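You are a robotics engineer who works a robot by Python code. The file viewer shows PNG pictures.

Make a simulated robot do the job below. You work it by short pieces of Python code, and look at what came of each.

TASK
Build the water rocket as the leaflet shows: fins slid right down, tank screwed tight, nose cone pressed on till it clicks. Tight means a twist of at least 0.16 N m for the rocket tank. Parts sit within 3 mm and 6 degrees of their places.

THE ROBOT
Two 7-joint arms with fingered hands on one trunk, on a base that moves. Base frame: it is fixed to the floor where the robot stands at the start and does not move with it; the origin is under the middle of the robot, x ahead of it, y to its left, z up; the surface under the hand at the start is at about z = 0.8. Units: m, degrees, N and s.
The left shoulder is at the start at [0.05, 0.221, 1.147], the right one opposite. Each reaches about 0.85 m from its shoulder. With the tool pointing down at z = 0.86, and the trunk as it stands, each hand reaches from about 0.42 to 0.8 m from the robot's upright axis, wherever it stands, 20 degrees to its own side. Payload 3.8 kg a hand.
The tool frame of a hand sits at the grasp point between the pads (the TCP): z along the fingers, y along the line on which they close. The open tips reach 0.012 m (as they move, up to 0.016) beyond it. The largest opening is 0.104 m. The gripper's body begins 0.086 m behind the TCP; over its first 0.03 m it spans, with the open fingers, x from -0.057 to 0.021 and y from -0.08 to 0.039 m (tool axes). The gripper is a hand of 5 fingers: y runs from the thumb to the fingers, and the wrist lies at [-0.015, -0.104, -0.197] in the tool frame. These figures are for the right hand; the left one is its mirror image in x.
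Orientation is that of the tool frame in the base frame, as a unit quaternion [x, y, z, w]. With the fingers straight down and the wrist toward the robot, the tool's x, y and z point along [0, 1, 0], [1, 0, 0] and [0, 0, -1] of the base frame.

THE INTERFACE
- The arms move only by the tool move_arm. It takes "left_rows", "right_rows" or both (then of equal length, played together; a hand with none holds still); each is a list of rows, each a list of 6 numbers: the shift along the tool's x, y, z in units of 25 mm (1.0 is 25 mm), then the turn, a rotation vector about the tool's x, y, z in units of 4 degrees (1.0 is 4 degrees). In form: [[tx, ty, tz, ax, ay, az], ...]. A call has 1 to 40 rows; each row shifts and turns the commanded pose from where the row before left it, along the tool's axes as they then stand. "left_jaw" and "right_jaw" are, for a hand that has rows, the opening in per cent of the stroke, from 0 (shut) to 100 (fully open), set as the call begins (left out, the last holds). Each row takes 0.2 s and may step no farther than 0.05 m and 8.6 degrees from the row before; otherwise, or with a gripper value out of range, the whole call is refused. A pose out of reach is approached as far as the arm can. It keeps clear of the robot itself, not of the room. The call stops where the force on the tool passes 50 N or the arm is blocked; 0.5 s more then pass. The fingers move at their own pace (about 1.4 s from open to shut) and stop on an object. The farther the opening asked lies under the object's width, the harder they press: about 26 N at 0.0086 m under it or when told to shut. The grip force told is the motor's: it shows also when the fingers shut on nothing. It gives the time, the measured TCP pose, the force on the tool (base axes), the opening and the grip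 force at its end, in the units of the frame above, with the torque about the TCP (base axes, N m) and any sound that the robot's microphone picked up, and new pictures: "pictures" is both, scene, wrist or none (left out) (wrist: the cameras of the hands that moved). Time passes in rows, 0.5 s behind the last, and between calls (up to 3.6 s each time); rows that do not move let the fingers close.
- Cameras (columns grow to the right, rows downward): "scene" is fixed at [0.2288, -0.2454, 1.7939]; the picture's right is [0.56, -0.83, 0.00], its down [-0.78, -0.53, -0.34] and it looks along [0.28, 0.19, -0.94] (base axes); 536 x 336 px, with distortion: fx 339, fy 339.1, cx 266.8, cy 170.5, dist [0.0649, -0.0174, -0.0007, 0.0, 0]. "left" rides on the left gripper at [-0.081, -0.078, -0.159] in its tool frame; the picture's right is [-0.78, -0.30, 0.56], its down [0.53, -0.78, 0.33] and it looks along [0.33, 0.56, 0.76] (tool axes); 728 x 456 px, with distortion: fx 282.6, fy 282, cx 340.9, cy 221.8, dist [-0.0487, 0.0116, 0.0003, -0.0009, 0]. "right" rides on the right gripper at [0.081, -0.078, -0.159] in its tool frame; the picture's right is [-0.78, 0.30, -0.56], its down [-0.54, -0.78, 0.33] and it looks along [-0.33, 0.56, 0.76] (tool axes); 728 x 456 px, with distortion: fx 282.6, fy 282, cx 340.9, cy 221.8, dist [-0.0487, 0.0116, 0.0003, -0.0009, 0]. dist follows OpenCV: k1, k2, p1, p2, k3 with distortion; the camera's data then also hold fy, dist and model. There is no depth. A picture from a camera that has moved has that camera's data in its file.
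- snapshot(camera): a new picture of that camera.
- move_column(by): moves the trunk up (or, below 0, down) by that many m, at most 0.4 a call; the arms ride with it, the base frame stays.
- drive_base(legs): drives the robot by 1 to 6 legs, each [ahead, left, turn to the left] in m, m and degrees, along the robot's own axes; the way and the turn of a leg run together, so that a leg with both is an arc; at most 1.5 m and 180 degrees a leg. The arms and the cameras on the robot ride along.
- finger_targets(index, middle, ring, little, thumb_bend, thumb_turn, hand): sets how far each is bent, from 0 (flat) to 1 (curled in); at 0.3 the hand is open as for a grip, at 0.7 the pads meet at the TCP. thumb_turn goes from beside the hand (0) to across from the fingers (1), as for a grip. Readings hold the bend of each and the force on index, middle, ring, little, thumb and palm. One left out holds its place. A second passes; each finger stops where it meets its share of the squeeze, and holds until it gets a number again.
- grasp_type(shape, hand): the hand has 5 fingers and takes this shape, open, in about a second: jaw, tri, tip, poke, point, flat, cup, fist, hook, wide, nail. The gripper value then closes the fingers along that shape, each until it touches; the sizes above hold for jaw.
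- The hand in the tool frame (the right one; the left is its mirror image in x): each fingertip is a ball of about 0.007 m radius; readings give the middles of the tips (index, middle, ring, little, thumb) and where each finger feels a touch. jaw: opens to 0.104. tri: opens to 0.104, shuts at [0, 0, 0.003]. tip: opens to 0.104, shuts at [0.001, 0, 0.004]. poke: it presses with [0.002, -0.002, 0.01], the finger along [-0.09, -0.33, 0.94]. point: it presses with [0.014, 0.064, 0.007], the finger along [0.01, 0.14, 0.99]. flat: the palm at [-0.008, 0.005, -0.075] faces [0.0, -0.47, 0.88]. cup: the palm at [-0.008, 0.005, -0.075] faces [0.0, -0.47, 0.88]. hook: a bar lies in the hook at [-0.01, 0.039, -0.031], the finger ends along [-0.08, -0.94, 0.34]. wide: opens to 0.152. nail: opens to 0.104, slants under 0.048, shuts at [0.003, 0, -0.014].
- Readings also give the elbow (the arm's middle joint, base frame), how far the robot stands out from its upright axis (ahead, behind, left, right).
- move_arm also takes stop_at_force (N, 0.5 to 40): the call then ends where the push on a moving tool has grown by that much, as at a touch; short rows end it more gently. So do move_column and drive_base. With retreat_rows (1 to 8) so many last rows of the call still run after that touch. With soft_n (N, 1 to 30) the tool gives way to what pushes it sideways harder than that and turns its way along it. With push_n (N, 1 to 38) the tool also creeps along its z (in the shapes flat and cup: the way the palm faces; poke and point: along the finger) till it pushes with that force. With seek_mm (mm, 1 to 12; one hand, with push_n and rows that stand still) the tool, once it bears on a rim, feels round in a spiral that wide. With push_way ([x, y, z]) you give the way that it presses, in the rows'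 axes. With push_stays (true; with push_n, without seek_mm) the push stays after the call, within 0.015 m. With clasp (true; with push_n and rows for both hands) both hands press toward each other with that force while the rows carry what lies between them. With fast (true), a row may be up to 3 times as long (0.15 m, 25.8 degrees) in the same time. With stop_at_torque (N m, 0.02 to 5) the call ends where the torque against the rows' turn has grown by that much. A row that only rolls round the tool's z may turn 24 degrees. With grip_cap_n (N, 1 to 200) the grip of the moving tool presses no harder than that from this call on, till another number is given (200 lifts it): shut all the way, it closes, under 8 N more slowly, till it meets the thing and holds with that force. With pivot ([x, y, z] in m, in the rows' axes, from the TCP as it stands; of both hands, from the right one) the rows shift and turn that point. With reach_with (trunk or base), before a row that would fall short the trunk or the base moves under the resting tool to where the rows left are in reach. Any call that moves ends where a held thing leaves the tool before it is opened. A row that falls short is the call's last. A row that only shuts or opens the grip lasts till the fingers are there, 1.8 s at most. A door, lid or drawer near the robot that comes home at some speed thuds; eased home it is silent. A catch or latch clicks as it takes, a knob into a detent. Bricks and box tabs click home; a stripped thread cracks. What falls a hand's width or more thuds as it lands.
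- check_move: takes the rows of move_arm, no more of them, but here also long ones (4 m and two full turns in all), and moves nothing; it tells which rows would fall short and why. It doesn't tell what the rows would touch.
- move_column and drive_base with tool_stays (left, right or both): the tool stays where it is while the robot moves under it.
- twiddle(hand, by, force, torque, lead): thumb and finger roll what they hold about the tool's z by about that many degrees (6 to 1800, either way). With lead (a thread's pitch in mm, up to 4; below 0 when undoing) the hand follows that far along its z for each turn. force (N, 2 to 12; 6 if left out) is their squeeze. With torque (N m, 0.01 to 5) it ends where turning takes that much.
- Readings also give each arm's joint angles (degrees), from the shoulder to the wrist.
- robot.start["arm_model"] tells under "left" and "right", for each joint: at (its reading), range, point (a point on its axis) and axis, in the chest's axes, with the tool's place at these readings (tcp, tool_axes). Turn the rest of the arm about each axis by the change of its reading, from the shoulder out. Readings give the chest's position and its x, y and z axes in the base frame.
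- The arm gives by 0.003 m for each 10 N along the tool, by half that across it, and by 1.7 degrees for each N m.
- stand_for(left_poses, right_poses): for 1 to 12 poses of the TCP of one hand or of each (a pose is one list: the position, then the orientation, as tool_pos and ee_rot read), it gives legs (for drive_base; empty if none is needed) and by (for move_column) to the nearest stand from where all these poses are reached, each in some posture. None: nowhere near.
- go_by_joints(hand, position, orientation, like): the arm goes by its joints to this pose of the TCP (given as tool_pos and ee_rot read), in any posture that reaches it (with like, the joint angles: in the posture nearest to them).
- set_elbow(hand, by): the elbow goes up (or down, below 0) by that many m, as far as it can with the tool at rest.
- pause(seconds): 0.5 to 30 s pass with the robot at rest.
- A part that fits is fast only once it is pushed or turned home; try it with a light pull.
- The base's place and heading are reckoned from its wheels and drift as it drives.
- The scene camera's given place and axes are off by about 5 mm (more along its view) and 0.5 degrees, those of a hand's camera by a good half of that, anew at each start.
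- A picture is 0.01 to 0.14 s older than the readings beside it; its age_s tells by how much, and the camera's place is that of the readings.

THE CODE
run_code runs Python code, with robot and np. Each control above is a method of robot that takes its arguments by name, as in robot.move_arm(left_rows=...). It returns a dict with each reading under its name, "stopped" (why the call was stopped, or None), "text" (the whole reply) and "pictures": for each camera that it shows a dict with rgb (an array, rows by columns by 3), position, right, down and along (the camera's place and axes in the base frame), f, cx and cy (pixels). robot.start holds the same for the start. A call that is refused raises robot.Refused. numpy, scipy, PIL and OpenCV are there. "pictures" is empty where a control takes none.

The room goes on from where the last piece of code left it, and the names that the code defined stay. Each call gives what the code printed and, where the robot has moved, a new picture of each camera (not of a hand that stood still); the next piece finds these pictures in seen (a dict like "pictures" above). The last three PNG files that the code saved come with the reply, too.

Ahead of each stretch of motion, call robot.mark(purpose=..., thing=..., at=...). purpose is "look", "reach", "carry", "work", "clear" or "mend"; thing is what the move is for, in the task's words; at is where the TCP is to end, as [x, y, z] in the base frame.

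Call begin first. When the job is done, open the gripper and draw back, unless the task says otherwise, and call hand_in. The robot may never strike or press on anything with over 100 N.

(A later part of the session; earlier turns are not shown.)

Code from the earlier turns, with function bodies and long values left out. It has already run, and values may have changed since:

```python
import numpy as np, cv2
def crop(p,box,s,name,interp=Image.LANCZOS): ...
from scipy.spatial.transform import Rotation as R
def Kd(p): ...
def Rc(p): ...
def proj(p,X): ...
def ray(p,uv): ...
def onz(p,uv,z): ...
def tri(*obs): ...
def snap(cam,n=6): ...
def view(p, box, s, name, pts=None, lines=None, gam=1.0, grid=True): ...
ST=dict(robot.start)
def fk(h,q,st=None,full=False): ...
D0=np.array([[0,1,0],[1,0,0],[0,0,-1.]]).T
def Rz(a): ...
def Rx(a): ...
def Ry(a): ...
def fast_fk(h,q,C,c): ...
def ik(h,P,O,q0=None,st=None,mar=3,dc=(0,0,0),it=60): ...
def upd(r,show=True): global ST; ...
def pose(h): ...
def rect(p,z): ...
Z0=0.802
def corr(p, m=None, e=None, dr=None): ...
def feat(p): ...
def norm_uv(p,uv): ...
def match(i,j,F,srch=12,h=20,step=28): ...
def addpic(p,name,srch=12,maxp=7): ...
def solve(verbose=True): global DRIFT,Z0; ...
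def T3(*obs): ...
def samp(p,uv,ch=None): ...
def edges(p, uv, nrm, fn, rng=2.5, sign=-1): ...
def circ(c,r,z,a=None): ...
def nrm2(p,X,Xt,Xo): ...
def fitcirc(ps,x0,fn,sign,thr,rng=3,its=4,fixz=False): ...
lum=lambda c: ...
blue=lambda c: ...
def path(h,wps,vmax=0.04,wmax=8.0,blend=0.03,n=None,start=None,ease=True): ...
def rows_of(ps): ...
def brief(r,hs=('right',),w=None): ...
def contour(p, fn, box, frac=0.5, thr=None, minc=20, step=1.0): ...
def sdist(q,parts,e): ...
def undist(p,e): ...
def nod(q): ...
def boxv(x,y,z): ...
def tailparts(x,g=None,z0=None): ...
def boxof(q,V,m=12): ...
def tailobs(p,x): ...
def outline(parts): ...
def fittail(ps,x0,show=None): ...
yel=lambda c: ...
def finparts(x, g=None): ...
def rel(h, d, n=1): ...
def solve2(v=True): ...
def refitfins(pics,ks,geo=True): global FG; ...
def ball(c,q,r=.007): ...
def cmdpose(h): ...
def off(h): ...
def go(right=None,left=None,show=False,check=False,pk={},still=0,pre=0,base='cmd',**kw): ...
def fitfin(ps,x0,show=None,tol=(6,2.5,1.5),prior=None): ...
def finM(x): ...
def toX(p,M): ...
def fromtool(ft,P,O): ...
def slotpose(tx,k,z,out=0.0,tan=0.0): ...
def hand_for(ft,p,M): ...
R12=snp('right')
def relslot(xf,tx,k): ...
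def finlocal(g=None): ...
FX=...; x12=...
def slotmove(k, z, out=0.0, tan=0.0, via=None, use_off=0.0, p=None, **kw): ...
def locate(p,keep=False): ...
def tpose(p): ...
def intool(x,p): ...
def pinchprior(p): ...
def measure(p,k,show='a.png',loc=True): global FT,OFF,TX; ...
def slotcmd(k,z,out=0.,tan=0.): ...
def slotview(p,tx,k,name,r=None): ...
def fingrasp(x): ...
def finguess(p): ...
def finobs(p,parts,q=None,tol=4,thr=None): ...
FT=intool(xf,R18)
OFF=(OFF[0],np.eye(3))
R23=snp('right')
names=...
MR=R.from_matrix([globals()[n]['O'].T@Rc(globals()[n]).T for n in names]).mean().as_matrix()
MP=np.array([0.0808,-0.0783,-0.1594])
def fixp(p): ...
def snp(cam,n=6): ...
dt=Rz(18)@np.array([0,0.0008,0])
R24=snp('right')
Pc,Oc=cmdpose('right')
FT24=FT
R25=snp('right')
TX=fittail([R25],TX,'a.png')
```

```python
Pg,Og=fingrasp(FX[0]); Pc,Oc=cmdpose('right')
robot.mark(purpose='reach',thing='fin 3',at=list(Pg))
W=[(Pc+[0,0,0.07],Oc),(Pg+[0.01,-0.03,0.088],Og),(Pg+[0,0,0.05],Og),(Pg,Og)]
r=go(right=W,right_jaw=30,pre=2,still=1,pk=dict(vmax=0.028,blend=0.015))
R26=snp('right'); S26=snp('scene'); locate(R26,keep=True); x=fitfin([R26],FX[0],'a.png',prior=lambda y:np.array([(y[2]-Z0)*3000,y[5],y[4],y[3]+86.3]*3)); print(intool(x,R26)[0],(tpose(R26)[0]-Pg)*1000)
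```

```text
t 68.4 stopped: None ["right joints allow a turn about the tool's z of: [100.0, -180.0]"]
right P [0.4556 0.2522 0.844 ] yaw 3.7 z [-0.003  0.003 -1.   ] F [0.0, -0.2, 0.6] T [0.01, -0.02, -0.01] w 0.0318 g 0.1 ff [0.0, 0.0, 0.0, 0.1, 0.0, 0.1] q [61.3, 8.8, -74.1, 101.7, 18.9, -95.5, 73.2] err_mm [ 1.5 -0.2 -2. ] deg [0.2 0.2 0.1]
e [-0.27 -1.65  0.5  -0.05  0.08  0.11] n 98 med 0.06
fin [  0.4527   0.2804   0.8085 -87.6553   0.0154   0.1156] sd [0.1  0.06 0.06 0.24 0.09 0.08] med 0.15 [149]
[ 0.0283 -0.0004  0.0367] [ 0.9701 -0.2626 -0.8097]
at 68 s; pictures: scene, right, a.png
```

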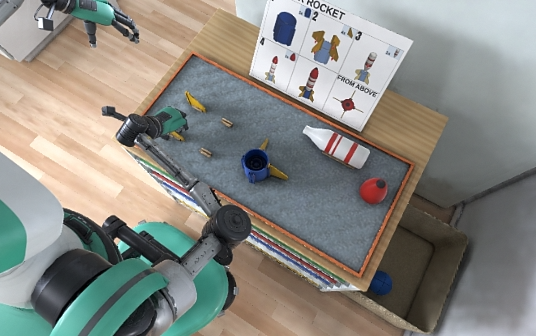

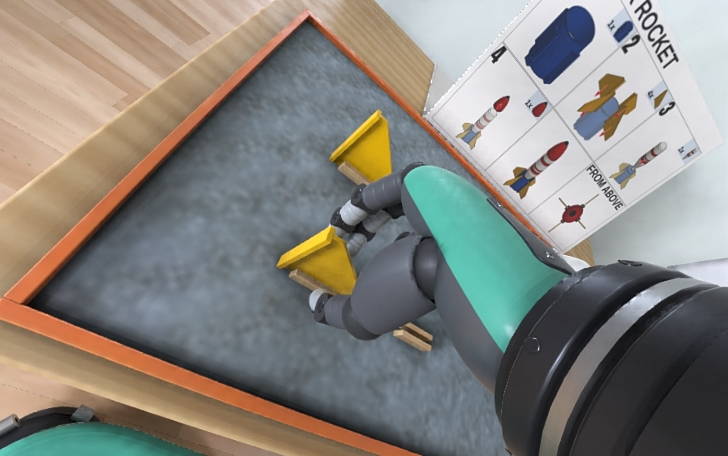

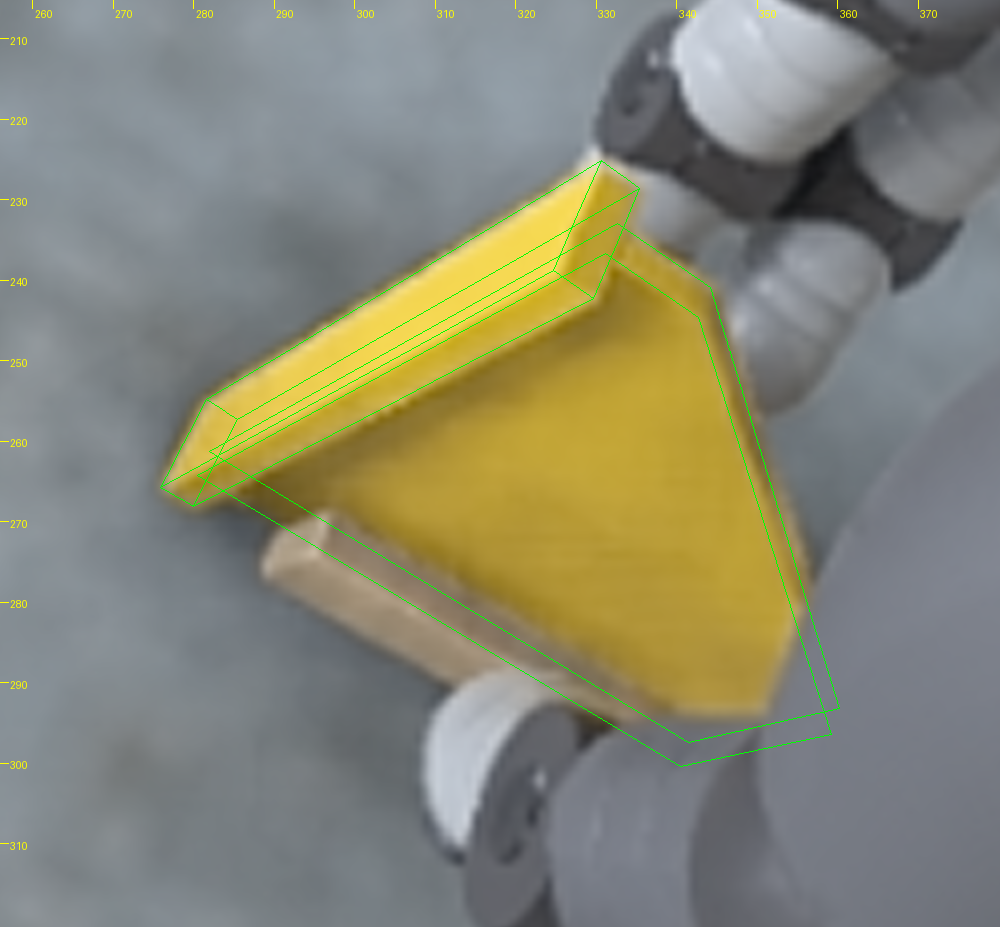

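```python
r=upd(robot.move_arm(right_rows=[[0]*6]*4,right_jaw=0,grip_cap_n=12),False);brief(r);print(r['right_fingertips'])
ZP=0.0367-0.0037
TX=fittail([S26],TX); 
xf=fitfin([R12],x12,prior=None); FTn=(np.array([0.028,-0.0015,0.0367]),(Rz(90)@D0).T@Rx(-2.5))
print(FTn[1]); FT=FTn
Pp,Op=hand_for(FT,*slotpose(np.r_[TX[:2],17.5],2,0.091,out=0.005)); Pc,Oc=cmdpose('right')
W=[(Pc+[0,0,0.05],Oc),(Pc+[0,-0.02,0.10],Rz(-3)@D0),(Pp+[0,0,0.008],Op),(Pp,Op)]
go(right=W+[(Pp+[0,0,-0.085],Op)],pk=dict(vmax=0.03,blend=0.015),check=True);print(Pp)
```

```text
t 70.7 stopped: None ["right joints allow a turn about the tool's z of: [100.0, -180.0]"]
right P [0.4558 0.2522 0.8437] yaw 3.7 z [-0.003  0.003 -1.   ] F [0.3, -0.3, -0.9] T [-0.03, -0.03, -0.04] w 0.0 g 11.4 ff [7.8, 4.0, 0.0, 0.1, 11.8, 0.1] q [61.2, 8.8, -74.1, 101.7, 18.8, -95.4, 73.3]
[[0.0106, 0.0044, 0.0046], [-0.0087, 0.0072, 0.0023], [-0.025, -0.0069, -0.0603], [-0.036, -0.0081, -0.0667], [0.0008, -0.0074, 0.0035]]
tail [ 0.5042 -0.0222 13.0225] med 0.2 63
fin [  0.5191  -0.0675   0.8962 -69.6056  -0.9295  -0.0272] sd [0.27 0.07 0.5  0.13 0.16 0.1 ] med 0.07 [175]
[[-1.      0.      0.    ]
 [ 0.      0.999   0.0436]
 [ 0.      0.0436 -0.999 ]]
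18 every row is in reach
right fingertips at the last pose, as now bent (base frame): [[0.449, -0.044, 0.847], [0.431, -0.051, 0.849], [0.411, -0.041, 0.911], [0.4, -0.043, 0.917], [0.435, -0.035, 0.848]]
[ 0.4376 -0.0431  0.9362]
at 71 s; pictures: scene, right
```

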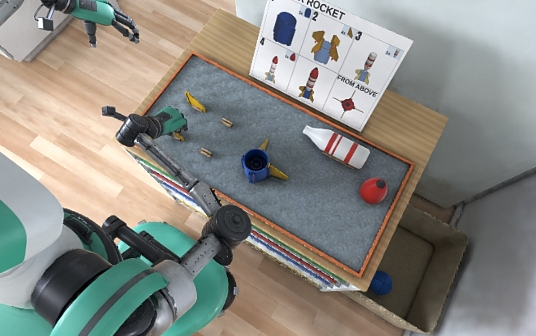

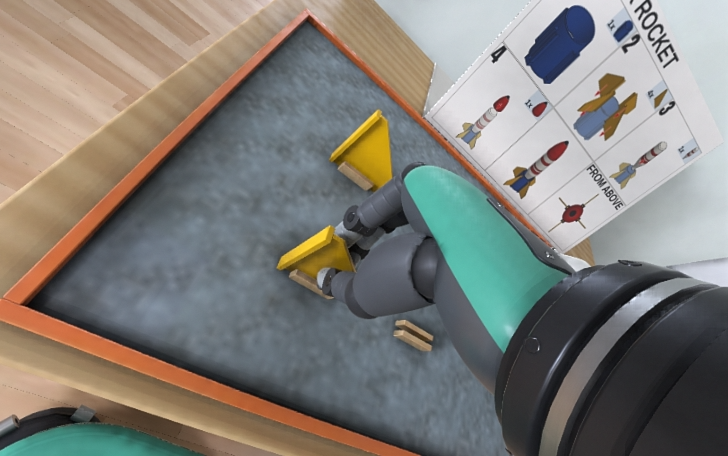

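```python
TX=np.r_[TX[:2]+[-0.0003,-0.0005],14.6]
Pp,Op=hand_for(FT,*slotpose(TX,2,0.091,out=0.005))
W=[(Pc+[0,0,0.05],Oc),(Pc+[0,-0.02,0.10],Rz(-3)@D0),(Pp+[0,0,0.008],Op),(Pp,Op)]
robot.mark(purpose='carry',thing='fin 3',at=list(Pp))
r=go(right=W,pk=dict(vmax=0.028,blend=0.015),still=2)
print(r['right_fingertips']);R27=snp('right');S27=snp('scene')
def measure(p,k,show='a.png',loc=True,guess=False):
    global TX,FT,OFF
    if loc: locate(p)
    q=corr(p)
    TX=fittail([p],TX); TX=fittail([p],TX)
    xf=fitfin([p],finguess(p) if guess else fromtool(FT,*tpose(p)),tol=(10,5,2.5,1.5),prior=pinchprior(p)); FT=intool(xf,p); relslot(xf,TX,k)
    Pc,Oc=cmdpose('right');P,O=tpose(p); OFF=(P-Pc,O@Oc.T); print('FT',FT[0],'true-cmd',(OFF[0]*1000).round(1),np.degrees(R.from_matrix(OFF[1]).as_rotvec()).round(2))
    if show:
        b=boxof(q,finparts(xf)+tailparts(TX),8); view(q,b,1200/max(b[2]-b[0],b[3]-b[1]),show,gam=.7,lines=outline(finparts(xf)+tailparts(TX)))
    return xf
xf=measure(R27,2,guess=True)
```

```text
t 74.7 stopped: None ["right joints allow a turn about the tool's z of: [40.0, -310.0]"]
right P [ 0.4374 -0.039   0.9361] yaw -75.5 z [ 0.013 -0.039 -0.999] F [0.6, -0.7, -0.8] T [0.0, -0.02, -0.02] w 0.0 g 11.9 ff [7.0, 5.0, 0.0, 0.1, 12.0, 0.0] q [112.6, 40.6, -107.4, 118.8, 76.7, -112.5, 149.8] err_mm [ 1.   1.2 -0.1] deg [ 0.2 -0.1 -0.1]
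[[0.008, 0.0039, 0.0041], [-0.0091, 0.0058, 0.004], [-0.025, -0.0036, -0.0657], [-0.0371, -0.0051, -0.0719], [0.0008, -0.0074, 0.0035]]
e [-0.15  1.79 -0.9   0.05  0.02  0.  ] n 244 med 0.12
tail [ 0.504  -0.0226 14.4064] med 0.1 298
tail [ 0.504  -0.0226 14.4064] med 0.1 298
fin [   0.4638   -0.0288    0.9017 -163.7356   -1.4271    0.809 ] sd [0.11 0.33 0.63 0.27 0.19 0.14] med 0.17 [168]
rail foot: out 3.65 tan -4.03 height 93.2 mm; yaw 1.9 lean -1.4 pitch 0.8 deg
FT [ 0.0282 -0.0044  0.0352] true-cmd [0.9 1.1 0.8] [ 0.21  0.2  -0.05]
at 75 s; pictures: scene, right, a.png
```

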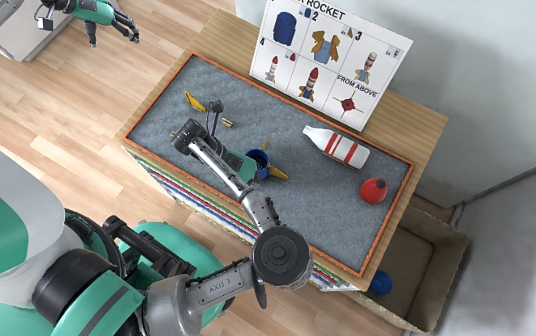

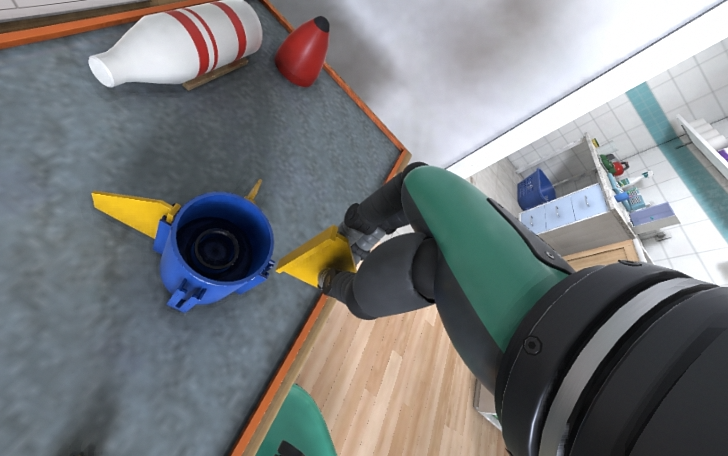

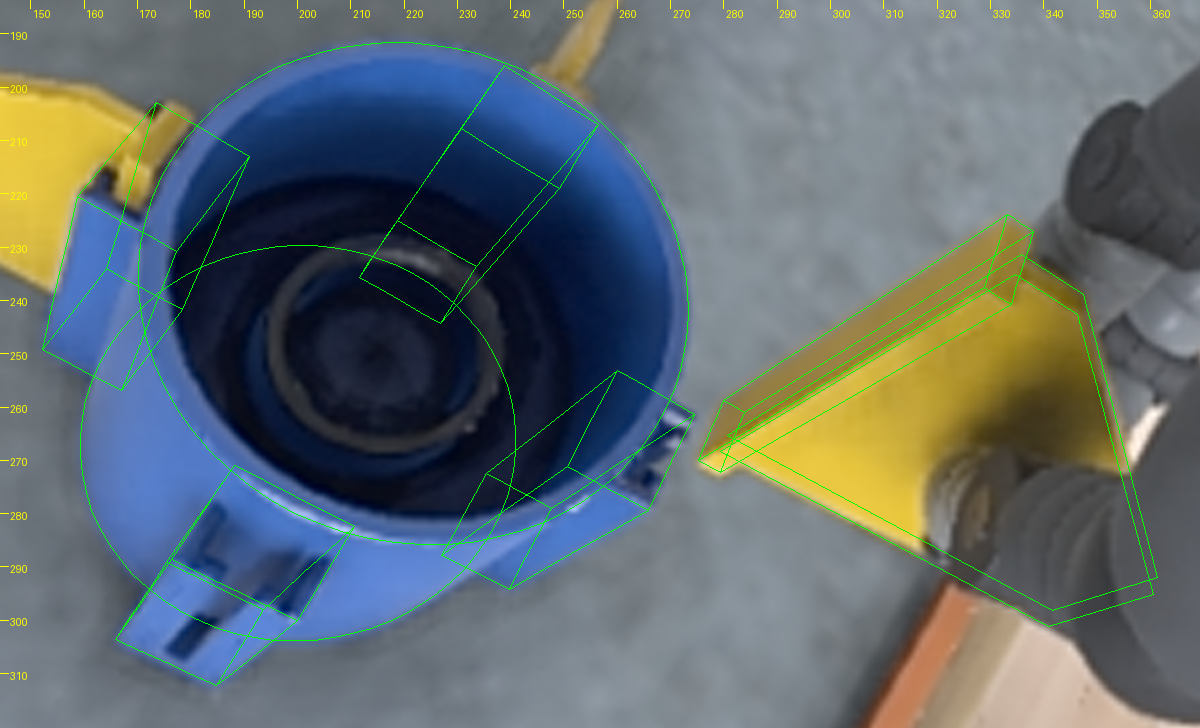

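```python
robot.mark(purpose='work',thing='fin 3',at=list(slotcmd(2,0.007)[0]))
FT27=FT; tips=np.array(ST['right_fingertips']); OFF=(OFF[0]*.7,np.eye(3))
r=go(right=[slotcmd(2,0.083,0.002),slotcmd(2,0.0735,0.0007)],pk=dict(vmax=0.004,wmax=3,blend=0.003),still=2)
print(np.array(r['right_fingertips'])-tips);R28=snp('right')
xf=measure(R28,2); relslot(fromtool(FT27,*tpose(R28)),TX,2)
```

```text
t 76.7 stopped: None ["right joints allow a turn about the tool's z of: [40.0, -310.0]"]
right P [ 0.4408 -0.0409  0.9171] yaw -77.2 z [ 0.005 -0.066 -0.998] F [-0.5, -0.3, -0.1] T [-0.05, 0.0, 0.02] w 0.0 g 12.6 ff [7.1, 5.0, 0.1, 0.0, 12.1, 0.0] q [119.0, 35.1, -119.0, 116.0, 81.1, -104.9, 153.4] err_mm [ 0.3 -0.1 -0.1] deg [ 0.  -0.2  0.1]
[[ 0.      0.      0.    ]
 [-0.0009 -0.0004 -0.0016]
 [ 0.      0.      0.    ]
 [ 0.      0.      0.    ]
 [ 0.      0.      0.    ]]
e [ 1.37  0.95 -0.35  0.02  0.04  0.08] n 218 med 0.12
tail [ 0.5039 -0.0226 14.3966] med 0.1 298
tail [ 0.5039 -0.0226 14.3966] med 0.1 298
fin [   0.4669   -0.0316    0.8839 -167.1239    1.1503   -1.4333] sd [0.15 0.36 0.66 0.25 0.24 0.16] med 0.19 [150]
rail foot: out 1.30 tan -0.48 height 75.4 mm; yaw -1.5 lean 1.2 pitch -1.4 deg
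FT [ 0.0282 -0.0047  0.0328] true-cmd [0.1 0.5 0.1] [-0.08 -0.12 -0.03]
rail foot: out 1.37 tan 0.01 height 73.0 mm; yaw 0.0 lean 0.0 pitch 0.1 deg
at 77 s; pictures: scene, right, a.png
```

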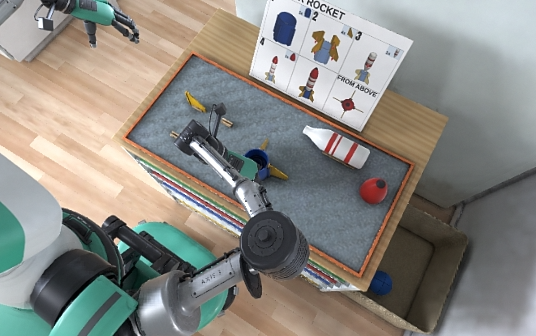

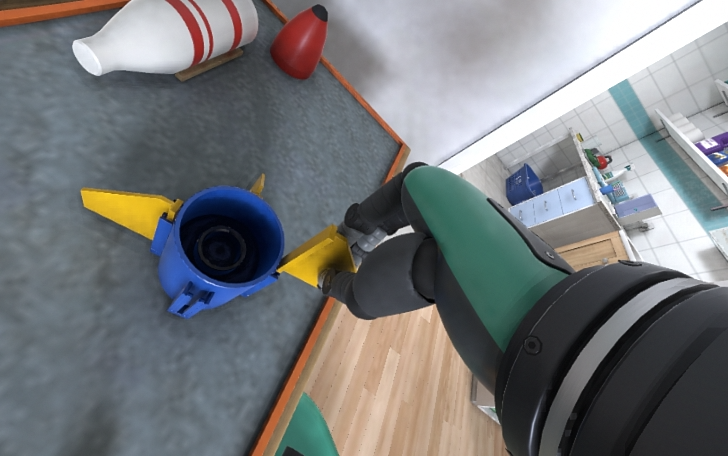

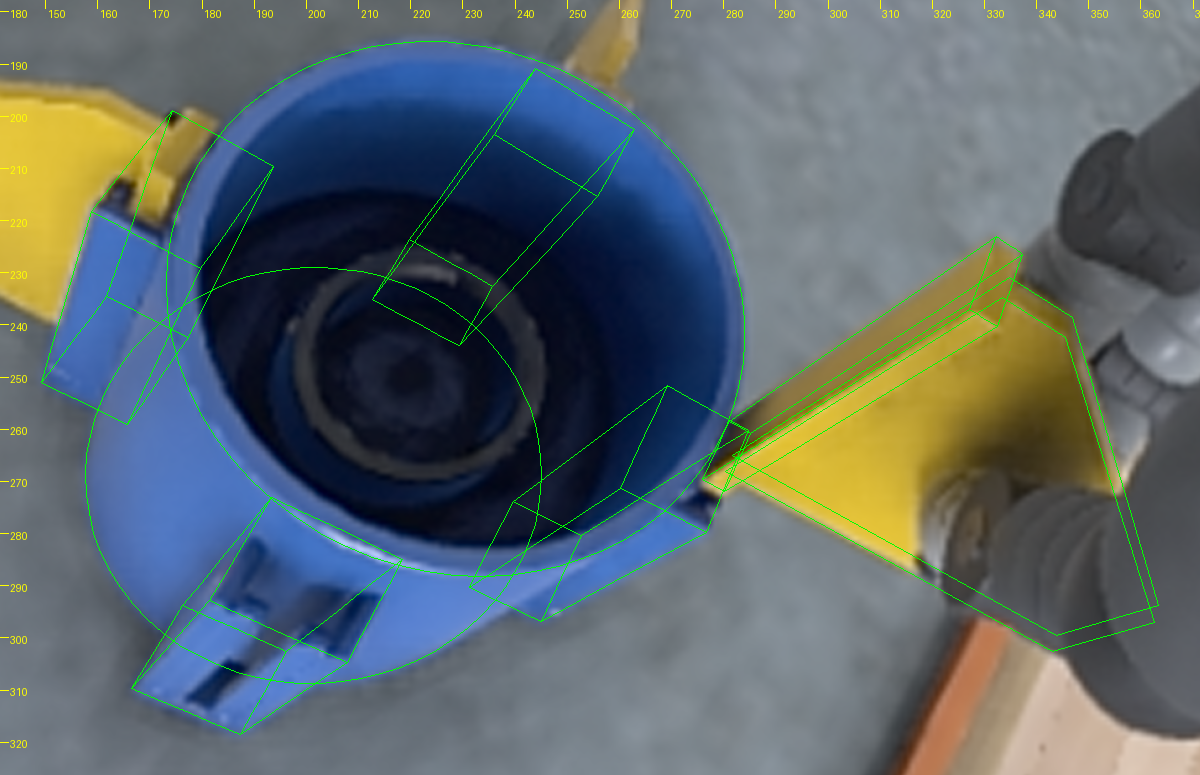

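```python
Pc,Oc=cmdpose('right'); dt=Rz(TX[2]+180)@np.array([-0.0017,-0.0004,0])
r=go(right=[(Pc+dt+[0,0,-0.0005],Oc),(Pc+dt+[0,0,-0.014],Oc)],pk=dict(vmax=0.002,blend=0),stop_at_force=2.5)
R29=snp('right'); xf=measure(R29,2)
```

```text
t 79.0 stopped: None ["right joints allow a turn about the tool's z of: [20.0, -310.0]"]
right P [ 0.4416 -0.0394  0.9023] yaw -77.2 z [ 0.005 -0.066 -0.998] F [-0.3, -0.2, 0.2] T [0.05, -0.01, 0.0] w 0.0 g 11.8 ff [7.1, 5.2, 0.1, 0.1, 12.2, 0.0] q [117.3, 34.4, -119.6, 115.3, 79.8, -104.0, 154.1] err_mm [-0.2  0.5 -0.8] deg [-0.  -0.3  0.1]
e [-0.51  1.19  0.65 -0.02  0.04  0.02] n 209 med 0.11
tail [ 0.5041 -0.0222 13.8683] med 0.13 309
tail [ 0.5041 -0.0222 13.8683] med 0.13 309
fin [   0.468    -0.0312    0.87   -167.9143    1.4953   -1.3567] sd [0.2  0.37 0.6  0.28 0.23 0.19] med 0.17 [127]
rail foot: out 0.41 tan 0.13 height 61.6 mm; yaw -1.8 lean 1.5 pitch -1.4 deg
FT [ 0.0278 -0.0039  0.0333] true-cmd [-0.2  1.2  0.4] [ 0.02 -0.01 -0.12]
at 79 s; pictures: scene, right, a.png
```

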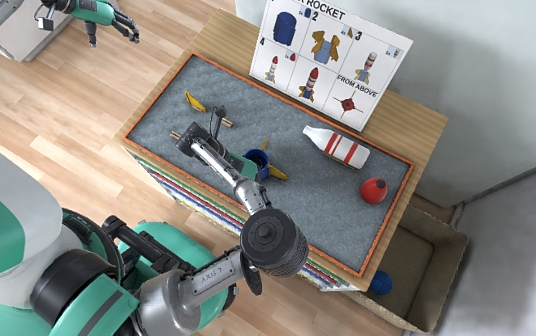

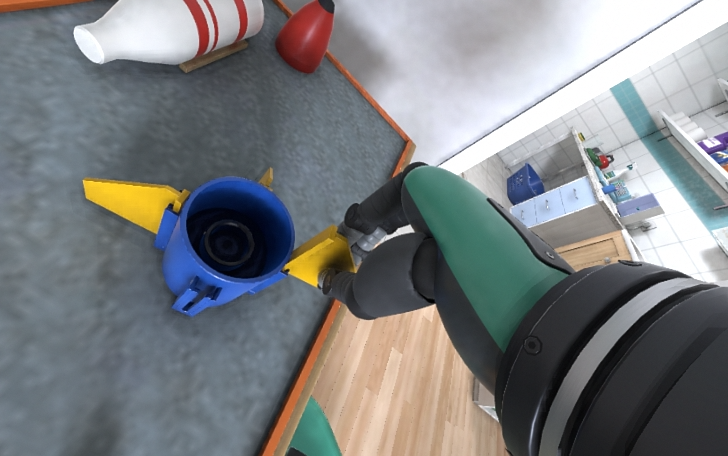

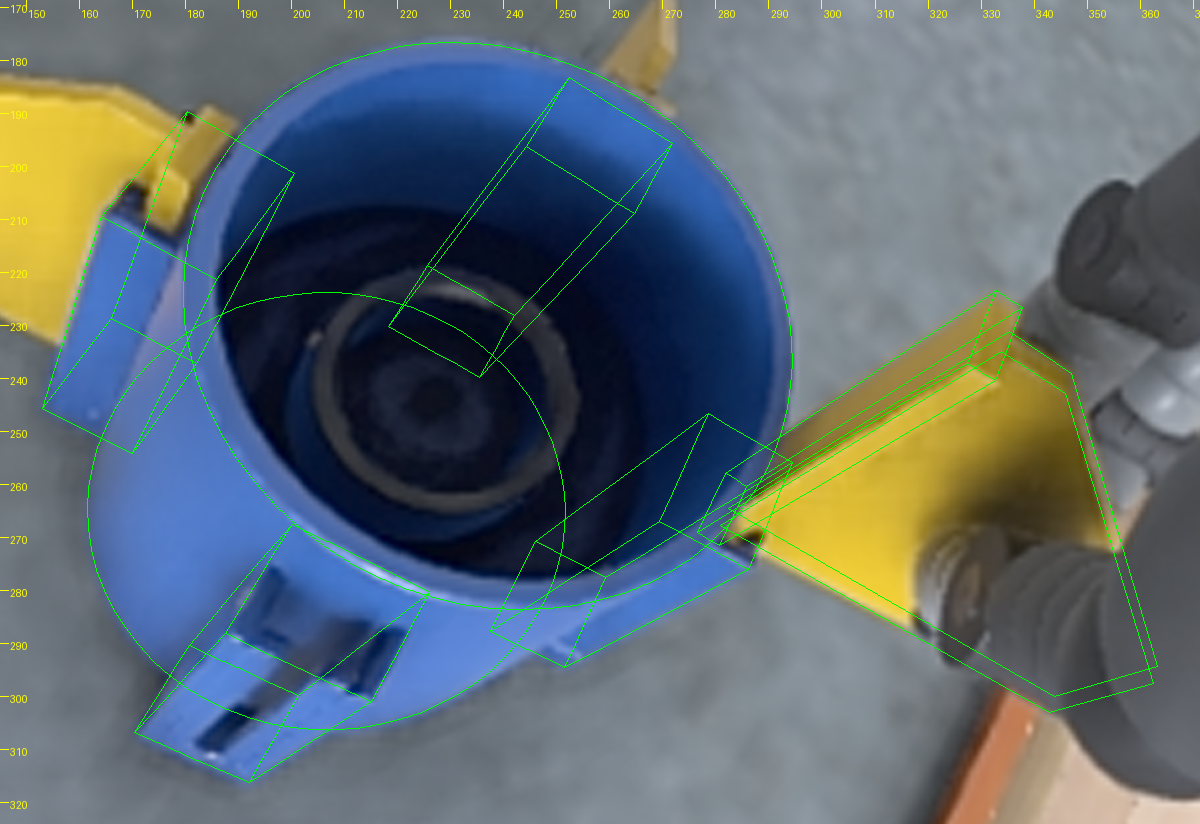

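```python
Pc,Oc=cmdpose('right')
r=go(right=[(Pc+[0.0003,-0.0003,-0.057],Oc)],pk=dict(vmax=0.004,blend=0),stop_at_force=5)
R30=snp('right'); locate(R30); TX=fittail([R30],TX,'a.png'); relslot(fromtool((np.array([.0278,-.003,.0365]),FT[1]),*tpose(R30)),TX,2)
```

```text
t 82.7 stopped: stopped in row 16 (right hand): the force on the tool changed by as much as was asked; the commanded pose now lies on the row's line, as far along as the tool got ["right joints allow a turn about the tool's z of: [20.0, -120.0]", "stopped in row 16 (right hand): the force on the tool changed by as much as was asked; the commanded pose now lies on the row's line, as far along as the tool got"]
right P [ 0.4442 -0.041   0.8518] yaw -77.2 z [ 0.005 -0.066 -0.998] F [0.7, -0.4, 2.0] T [0.0, -0.03, 0.01] w 0.0 g 12.1 ff [7.1, 5.0, 0.1, 0.2, 12.0, 0.0] q [111.9, 32.3, -122.9, 112.4, 75.2, -99.7, 156.4] err_mm [ 2.  -0.7  5.4] deg [ 0.  -0.2  0. ]
e [ 0.29  1.2   1.04 -0.05  0.07  0.01] n 169 med 0.12
tail [ 0.5059 -0.0223 15.3203] med 0.2 350
rail foot: out 0.05 tan 1.79 height 7.0 mm; yaw -3.2 lean 1.5 pitch -1.3 deg
at 83 s; pictures: scene, right, a.png
```

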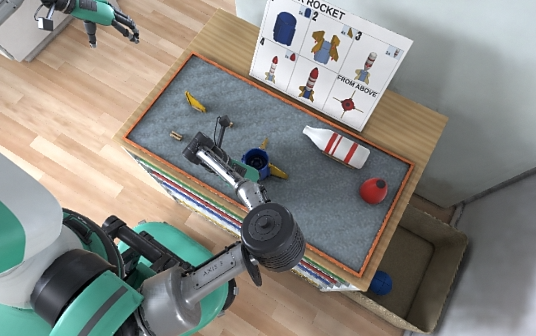

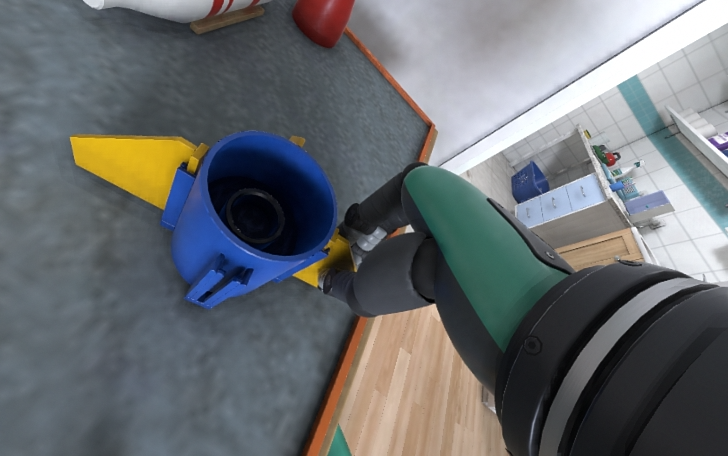

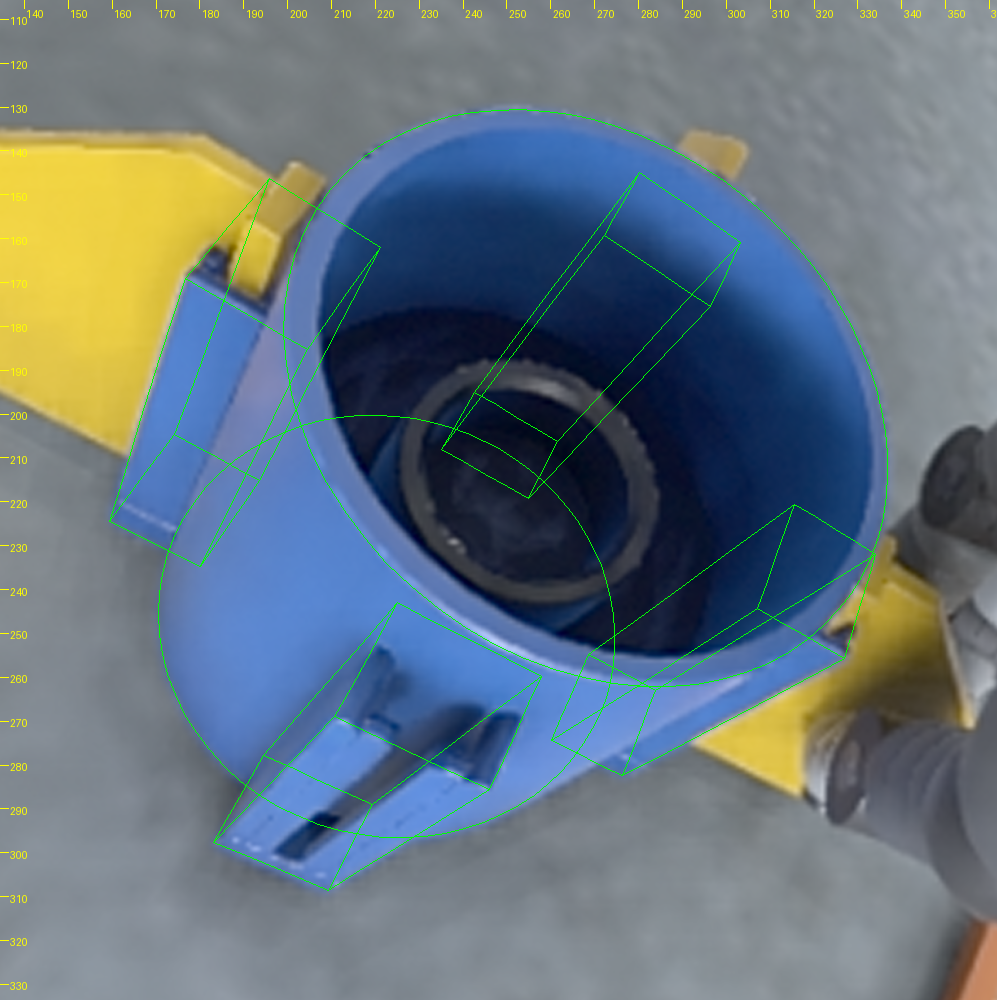

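```python
Pg,Og=fingrasp(FX[2]); Pc,Oc=cmdpose('right')
W=[(Pc+[0,0,0.075],Oc),(Pg+[-0.01,-0.03,0.088],Og),(Pg+[0,0,0.05],Og),(Pg,Og)]
rows=rows_of(path('right',W,start=(Pc,Oc),vmax=0.028,blend=0.015)); t=robot.check_move(right_rows=rows)['text'];print(t)
if t.startswith('every row'):
    robot.mark(purpose='reach',thing='fin 4',at=list(Pg))
    r=go(right=W,right_jaw=30,pre=2,still=1,pk=dict(vmax=0.028,blend=0.015))
    R31=snp('right'); S31=snp('scene'); locate(R31); x=fitfin([R31],FX[2],'a.png',prior=lambda y:np.array([(y[2]-Z0)*3000,y[5],y[4],y[3]+86.3]*3)); print(intool(x,R31)[0],(tpose(R31)[0]-Pg)*1000)
```

```text
every row is in reach
right fingertips at the last pose, as now bent (base frame): [[0.578, 0.268, 0.842], [0.581, 0.251, 0.843], [0.572, 0.235, 0.911], [0.572, 0.223, 0.917], [0.567, 0.259, 0.843]]
t 88.6 stopped: None ["right joints allow a turn about the tool's z of: [50.0, -100.0]"]
right P [0.5753 0.2586 0.842 ] yaw 3.7 z [-0.006 -0.    -1.   ] F [0.4, -0.8, -1.3] T [0.01, -0.01, 0.01] w 0.0301 g 0.1 ff [0.0, 0.0, 0.0, 0.0, 0.1, 0.1] q [101.8, -0.1, -113.7, 73.2, 61.4, -59.4, 85.0] err_mm [ 0.6 -1.4 -4. ] deg [-0.   0.3  0.1]
e [-0.07  0.16  0.71  0.04  0.17  0.1 ] n 112 med 0.08
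fin [  0.5726   0.2879   0.8084 -87.5985  -0.0065   0.1921] sd [0.1  0.06 0.06 0.21 0.09 0.08] med 0.13 [139]
[ 0.0286 -0.0007  0.0356] [ 0.7492 -0.5265 -1.9131]
at 89 s; pictures: scene, right, a.png
```

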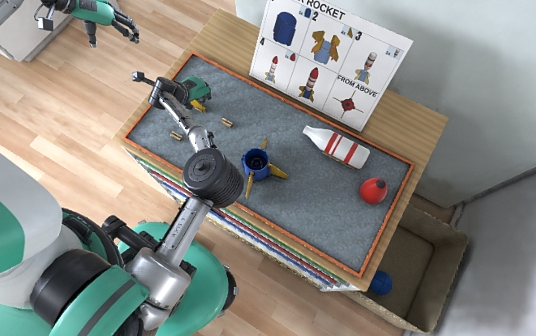

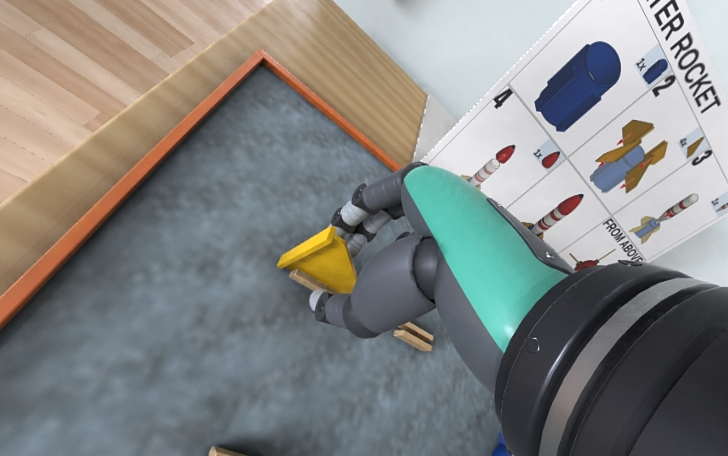

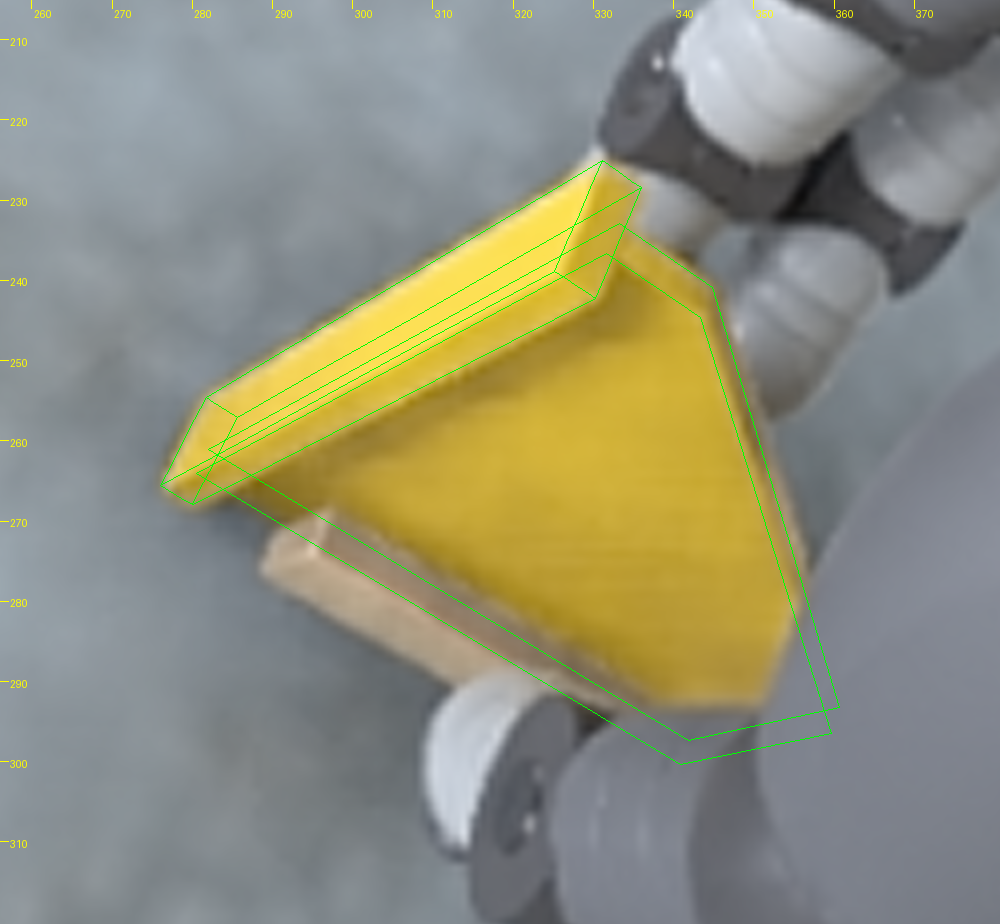

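```python
r=upd(robot.move_arm(right_rows=[[0]*6]*4,right_jaw=0,grip_cap_n=12),False);brief(r);print(r['right_fingertips'])
ZP=0.0356-0.0037
tx=fittail([S31],TX); TX=np.r_[tx[:2]+[-0.0003,-0.0005],14.8]
FT=(np.array([0.0286,-0.003,0.0356]),(Rz(90)@D0).T@Rx(-3))
Pp,Op=hand_for(FT,*slotpose(TX,1,0.091,out=0.005)); Pc,Oc=cmdpose('right')
A=Pc+[0,-0.015,0.10];B=Pp+[0,0,0.008]
W=[(Pc+[0,0,0.05],Oc),(A,Rz(14)@D0),(A*.4+B*.6,Rz(105)@D0),(B,Op),(Pp,Op)]
go(right=W+[(Pp+[0,0,-0.085],Op)],pk=dict(vmax=0.03,wmax=8.3,blend=0.015),check=True);print(Pp)
```

```text
t 90.7 stopped: None ["right joints allow a turn about the tool's z of: [50.0, -100.0]"]
right P [0.5755 0.2584 0.8421] yaw 3.5 z [-0.006 -0.003 -1.   ] F [-0.4, 0.0, 0.5] T [0.0, -0.02, -0.01] w 0.0 g 12.2 ff [5.9, 5.3, 0.1, 0.0, 11.2, 0.1] q [101.9, 0.0, -113.7, 73.3, 61.4, -59.4, 85.0]
[[0.009, 0.0064, 0.0041], [-0.0078, 0.0063, 0.0042], [-0.0249, -0.0068, -0.0618], [-0.0354, -0.0076, -0.0667], [-0.0002, -0.007, 0.0028]]
tail [ 0.5068 -0.0213 14.6573] med 0.2 58
30 every row is in reach
right fingertips at the last pose, as now bent (base frame): [[0.484, 0.036, 0.847], [0.479, 0.052, 0.847], [0.491, 0.073, 0.912], [0.489, 0.084, 0.917], [0.494, 0.048, 0.847]]
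[0.4875 0.046  0.9352]
at 91 s; pictures: scene, right
```

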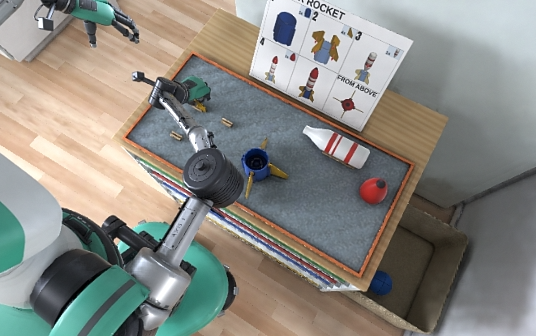

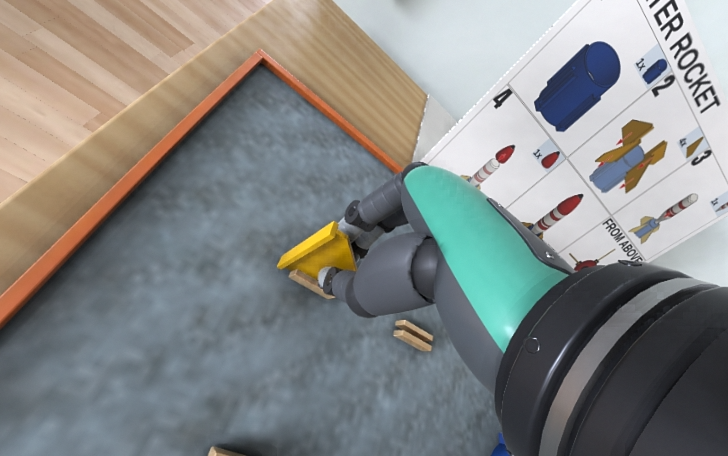

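```python
robot.mark(purpose='carry',thing='fin 4',at=list(Pp))
r=go(right=W,pk=dict(vmax=0.03,wmax=8.3,blend=0.015),still=2)
print(r['right_fingertips']);R32=snp('right');S32=snp('scene')
xf=measure(R32,1,guess=True)
```

```text
t 96.8 stopped: None ["right joints allow a turn about the tool's z of: [320.0, -30.0]"]
right P [0.4894 0.048  0.9339] yaw -165.4 z [-0.051 -0.014 -0.999] F [0.9, 0.1, -0.4] T [0.01, -0.01, -0.04] w 0.0 g 11.7 ff [5.7, 5.8, 0.1, 0.0, 11.5, 0.0] q [104.4, 14.0, -106.6, 59.6, 123.5, -115.2, -147.8] err_mm [ 1.9  2.  -1.3] deg [-0.   0.  -0.2]
[[0.0077, 0.0056, 0.0035], [-0.0078, 0.0063, 0.0042], [-0.0255, -0.0052, -0.0669], [-0.0374, -0.005, -0.0706], [-0.0002, -0.007, 0.0028]]
e [ 1.69  0.6   0.09 -0.03  0.06 -0.03] n 102 med 0.08
tail [ 0.5058 -0.0218 15.8764] med 0.09 198
tail [ 0.5058 -0.0218 15.8764] med 0.09 198
fin [  0.4965   0.0204   0.9017 104.847   -0.1699  -0.5488] sd [0.24 0.08 0.46 0.27 0.17 0.11] med 0.07 [144]
rail foot: out 6.28 tan -2.57 height 93.3 mm; yaw -1.0 lean -0.2 pitch -0.5 deg
FT [ 0.0289 -0.0024  0.0333] true-cmd [ 0.8  1.9 -0.3] [ 0.08  0.1  -0.11]
at 97 s; pictures: scene, right, a.png
```

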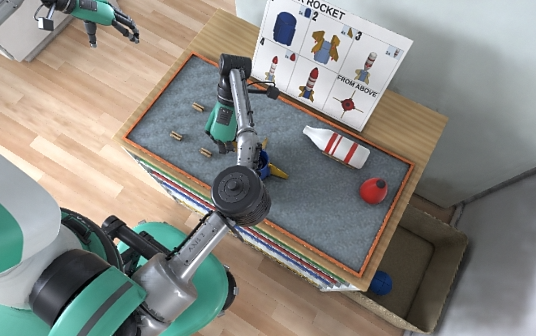

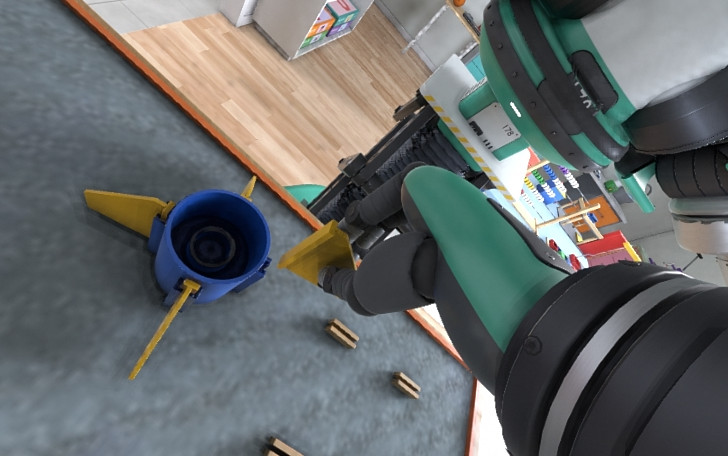

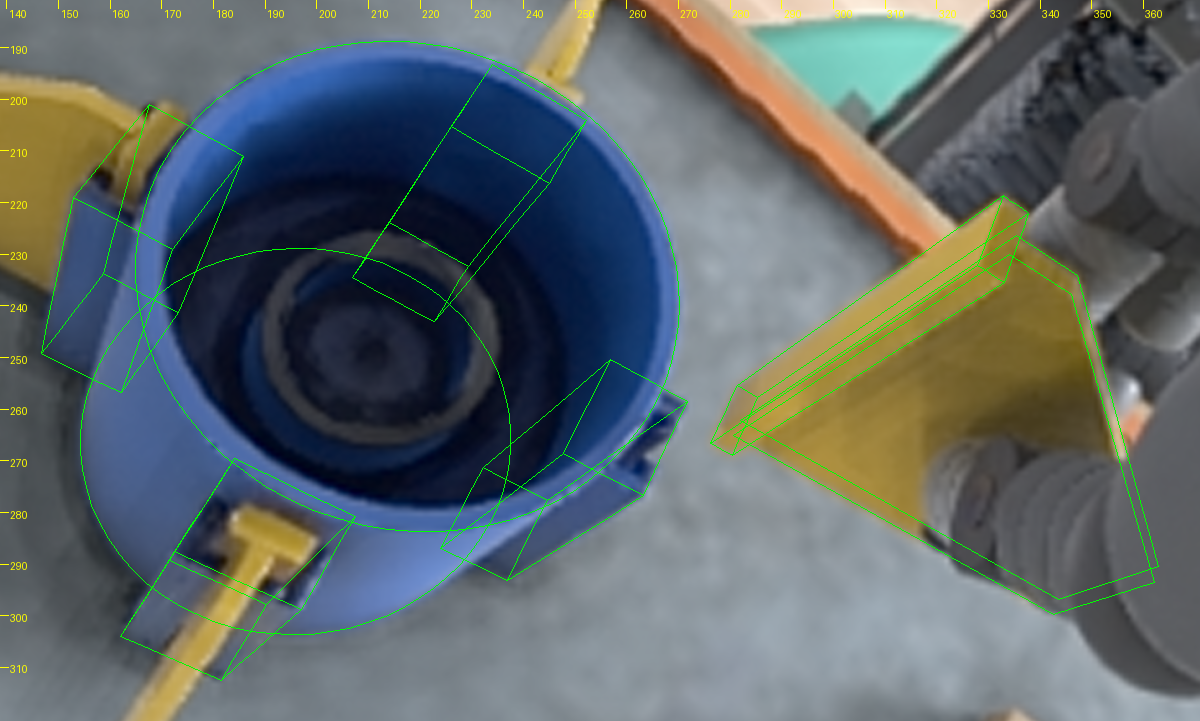

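```python
def slide(ft,z):
    v=ft[0]-MP; return ft[0]+v*(z-ft[0][2])/v[2],ft[1]
FT=slide(FT,0.035); FT32=FT
robot.mark(purpose='work',thing='fin 4',at=list(slotcmd(1,0.007)[0]))
tips=np.array(ST['right_fingertips']); OFF=(OFF[0]*.7,np.eye(3))
r=go(right=[slotcmd(1,0.084,0.002),slotcmd(1,0.0735,0.0005)],pk=dict(vmax=0.004,wmax=3,blend=0.003),still=2)
print(np.array(r['right_fingertips'])-tips);R33=snp('right')
xf=measure(R33,1); relslot(fromtool(slide(FT,.035),*tpose(R33)),TX,1); relslot(fromtool(FT32,*tpose(R33)),TX,1)
```

```text
t 98.7 stopped: None ["right joints allow a turn about the tool's z of: [150.0, -20.0]"]
right P [0.4864 0.0403 0.9178] yaw -164.2 z [-0.055 -0.026 -0.998] F [0.6, 0.2, 0.5] T [0.0, 0.01, 0.0] w 0.0 g 11.4 ff [5.7, 5.7, 0.0, 0.1, 11.5, 0.0] q [102.8, 14.3, -107.1, 60.0, 121.4, -114.5, -149.3] err_mm [-1.1 -0.2  0.8] deg [-0.1  0.1  0.2]
[[0. 0. 0.]
 [0. 0. 0.]
 [0. 0. 0.]
 [0. 0. 0.]
 [0. 0. 0.]]
e [1.   0.62 0.74 0.03 0.11 0.11] n 100 med 0.09
tail [ 0.5058 -0.0218 16.2718] med 0.08 179
tail [ 0.5058 -0.0218 16.2718] med 0.08 179
fin [  0.4961   0.0127   0.8846 105.8643   0.1348   0.0293] sd [0.25 0.11 0.45 0.32 0.17 0.16] med 0.07 [124]
rail foot: out -0.89 tan -0.35 height 76.2 mm; yaw -0.4 lean 0.1 pitch 0.0 deg
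FT [ 0.0288 -0.0023  0.0335] true-cmd [0.4 0.3 1.3] [-0.13  0.02  0.2 ]
rail foot: out -0.50 tan 0.32 height 74.7 mm; yaw -0.4 lean 0.1 pitch 0.0 deg
rail foot: out -0.57 tan 0.26 height 74.7 mm; yaw -0.2 lean 0.1 pitch 0.1 deg
at 99 s; pictures: scene, right, a.png
```

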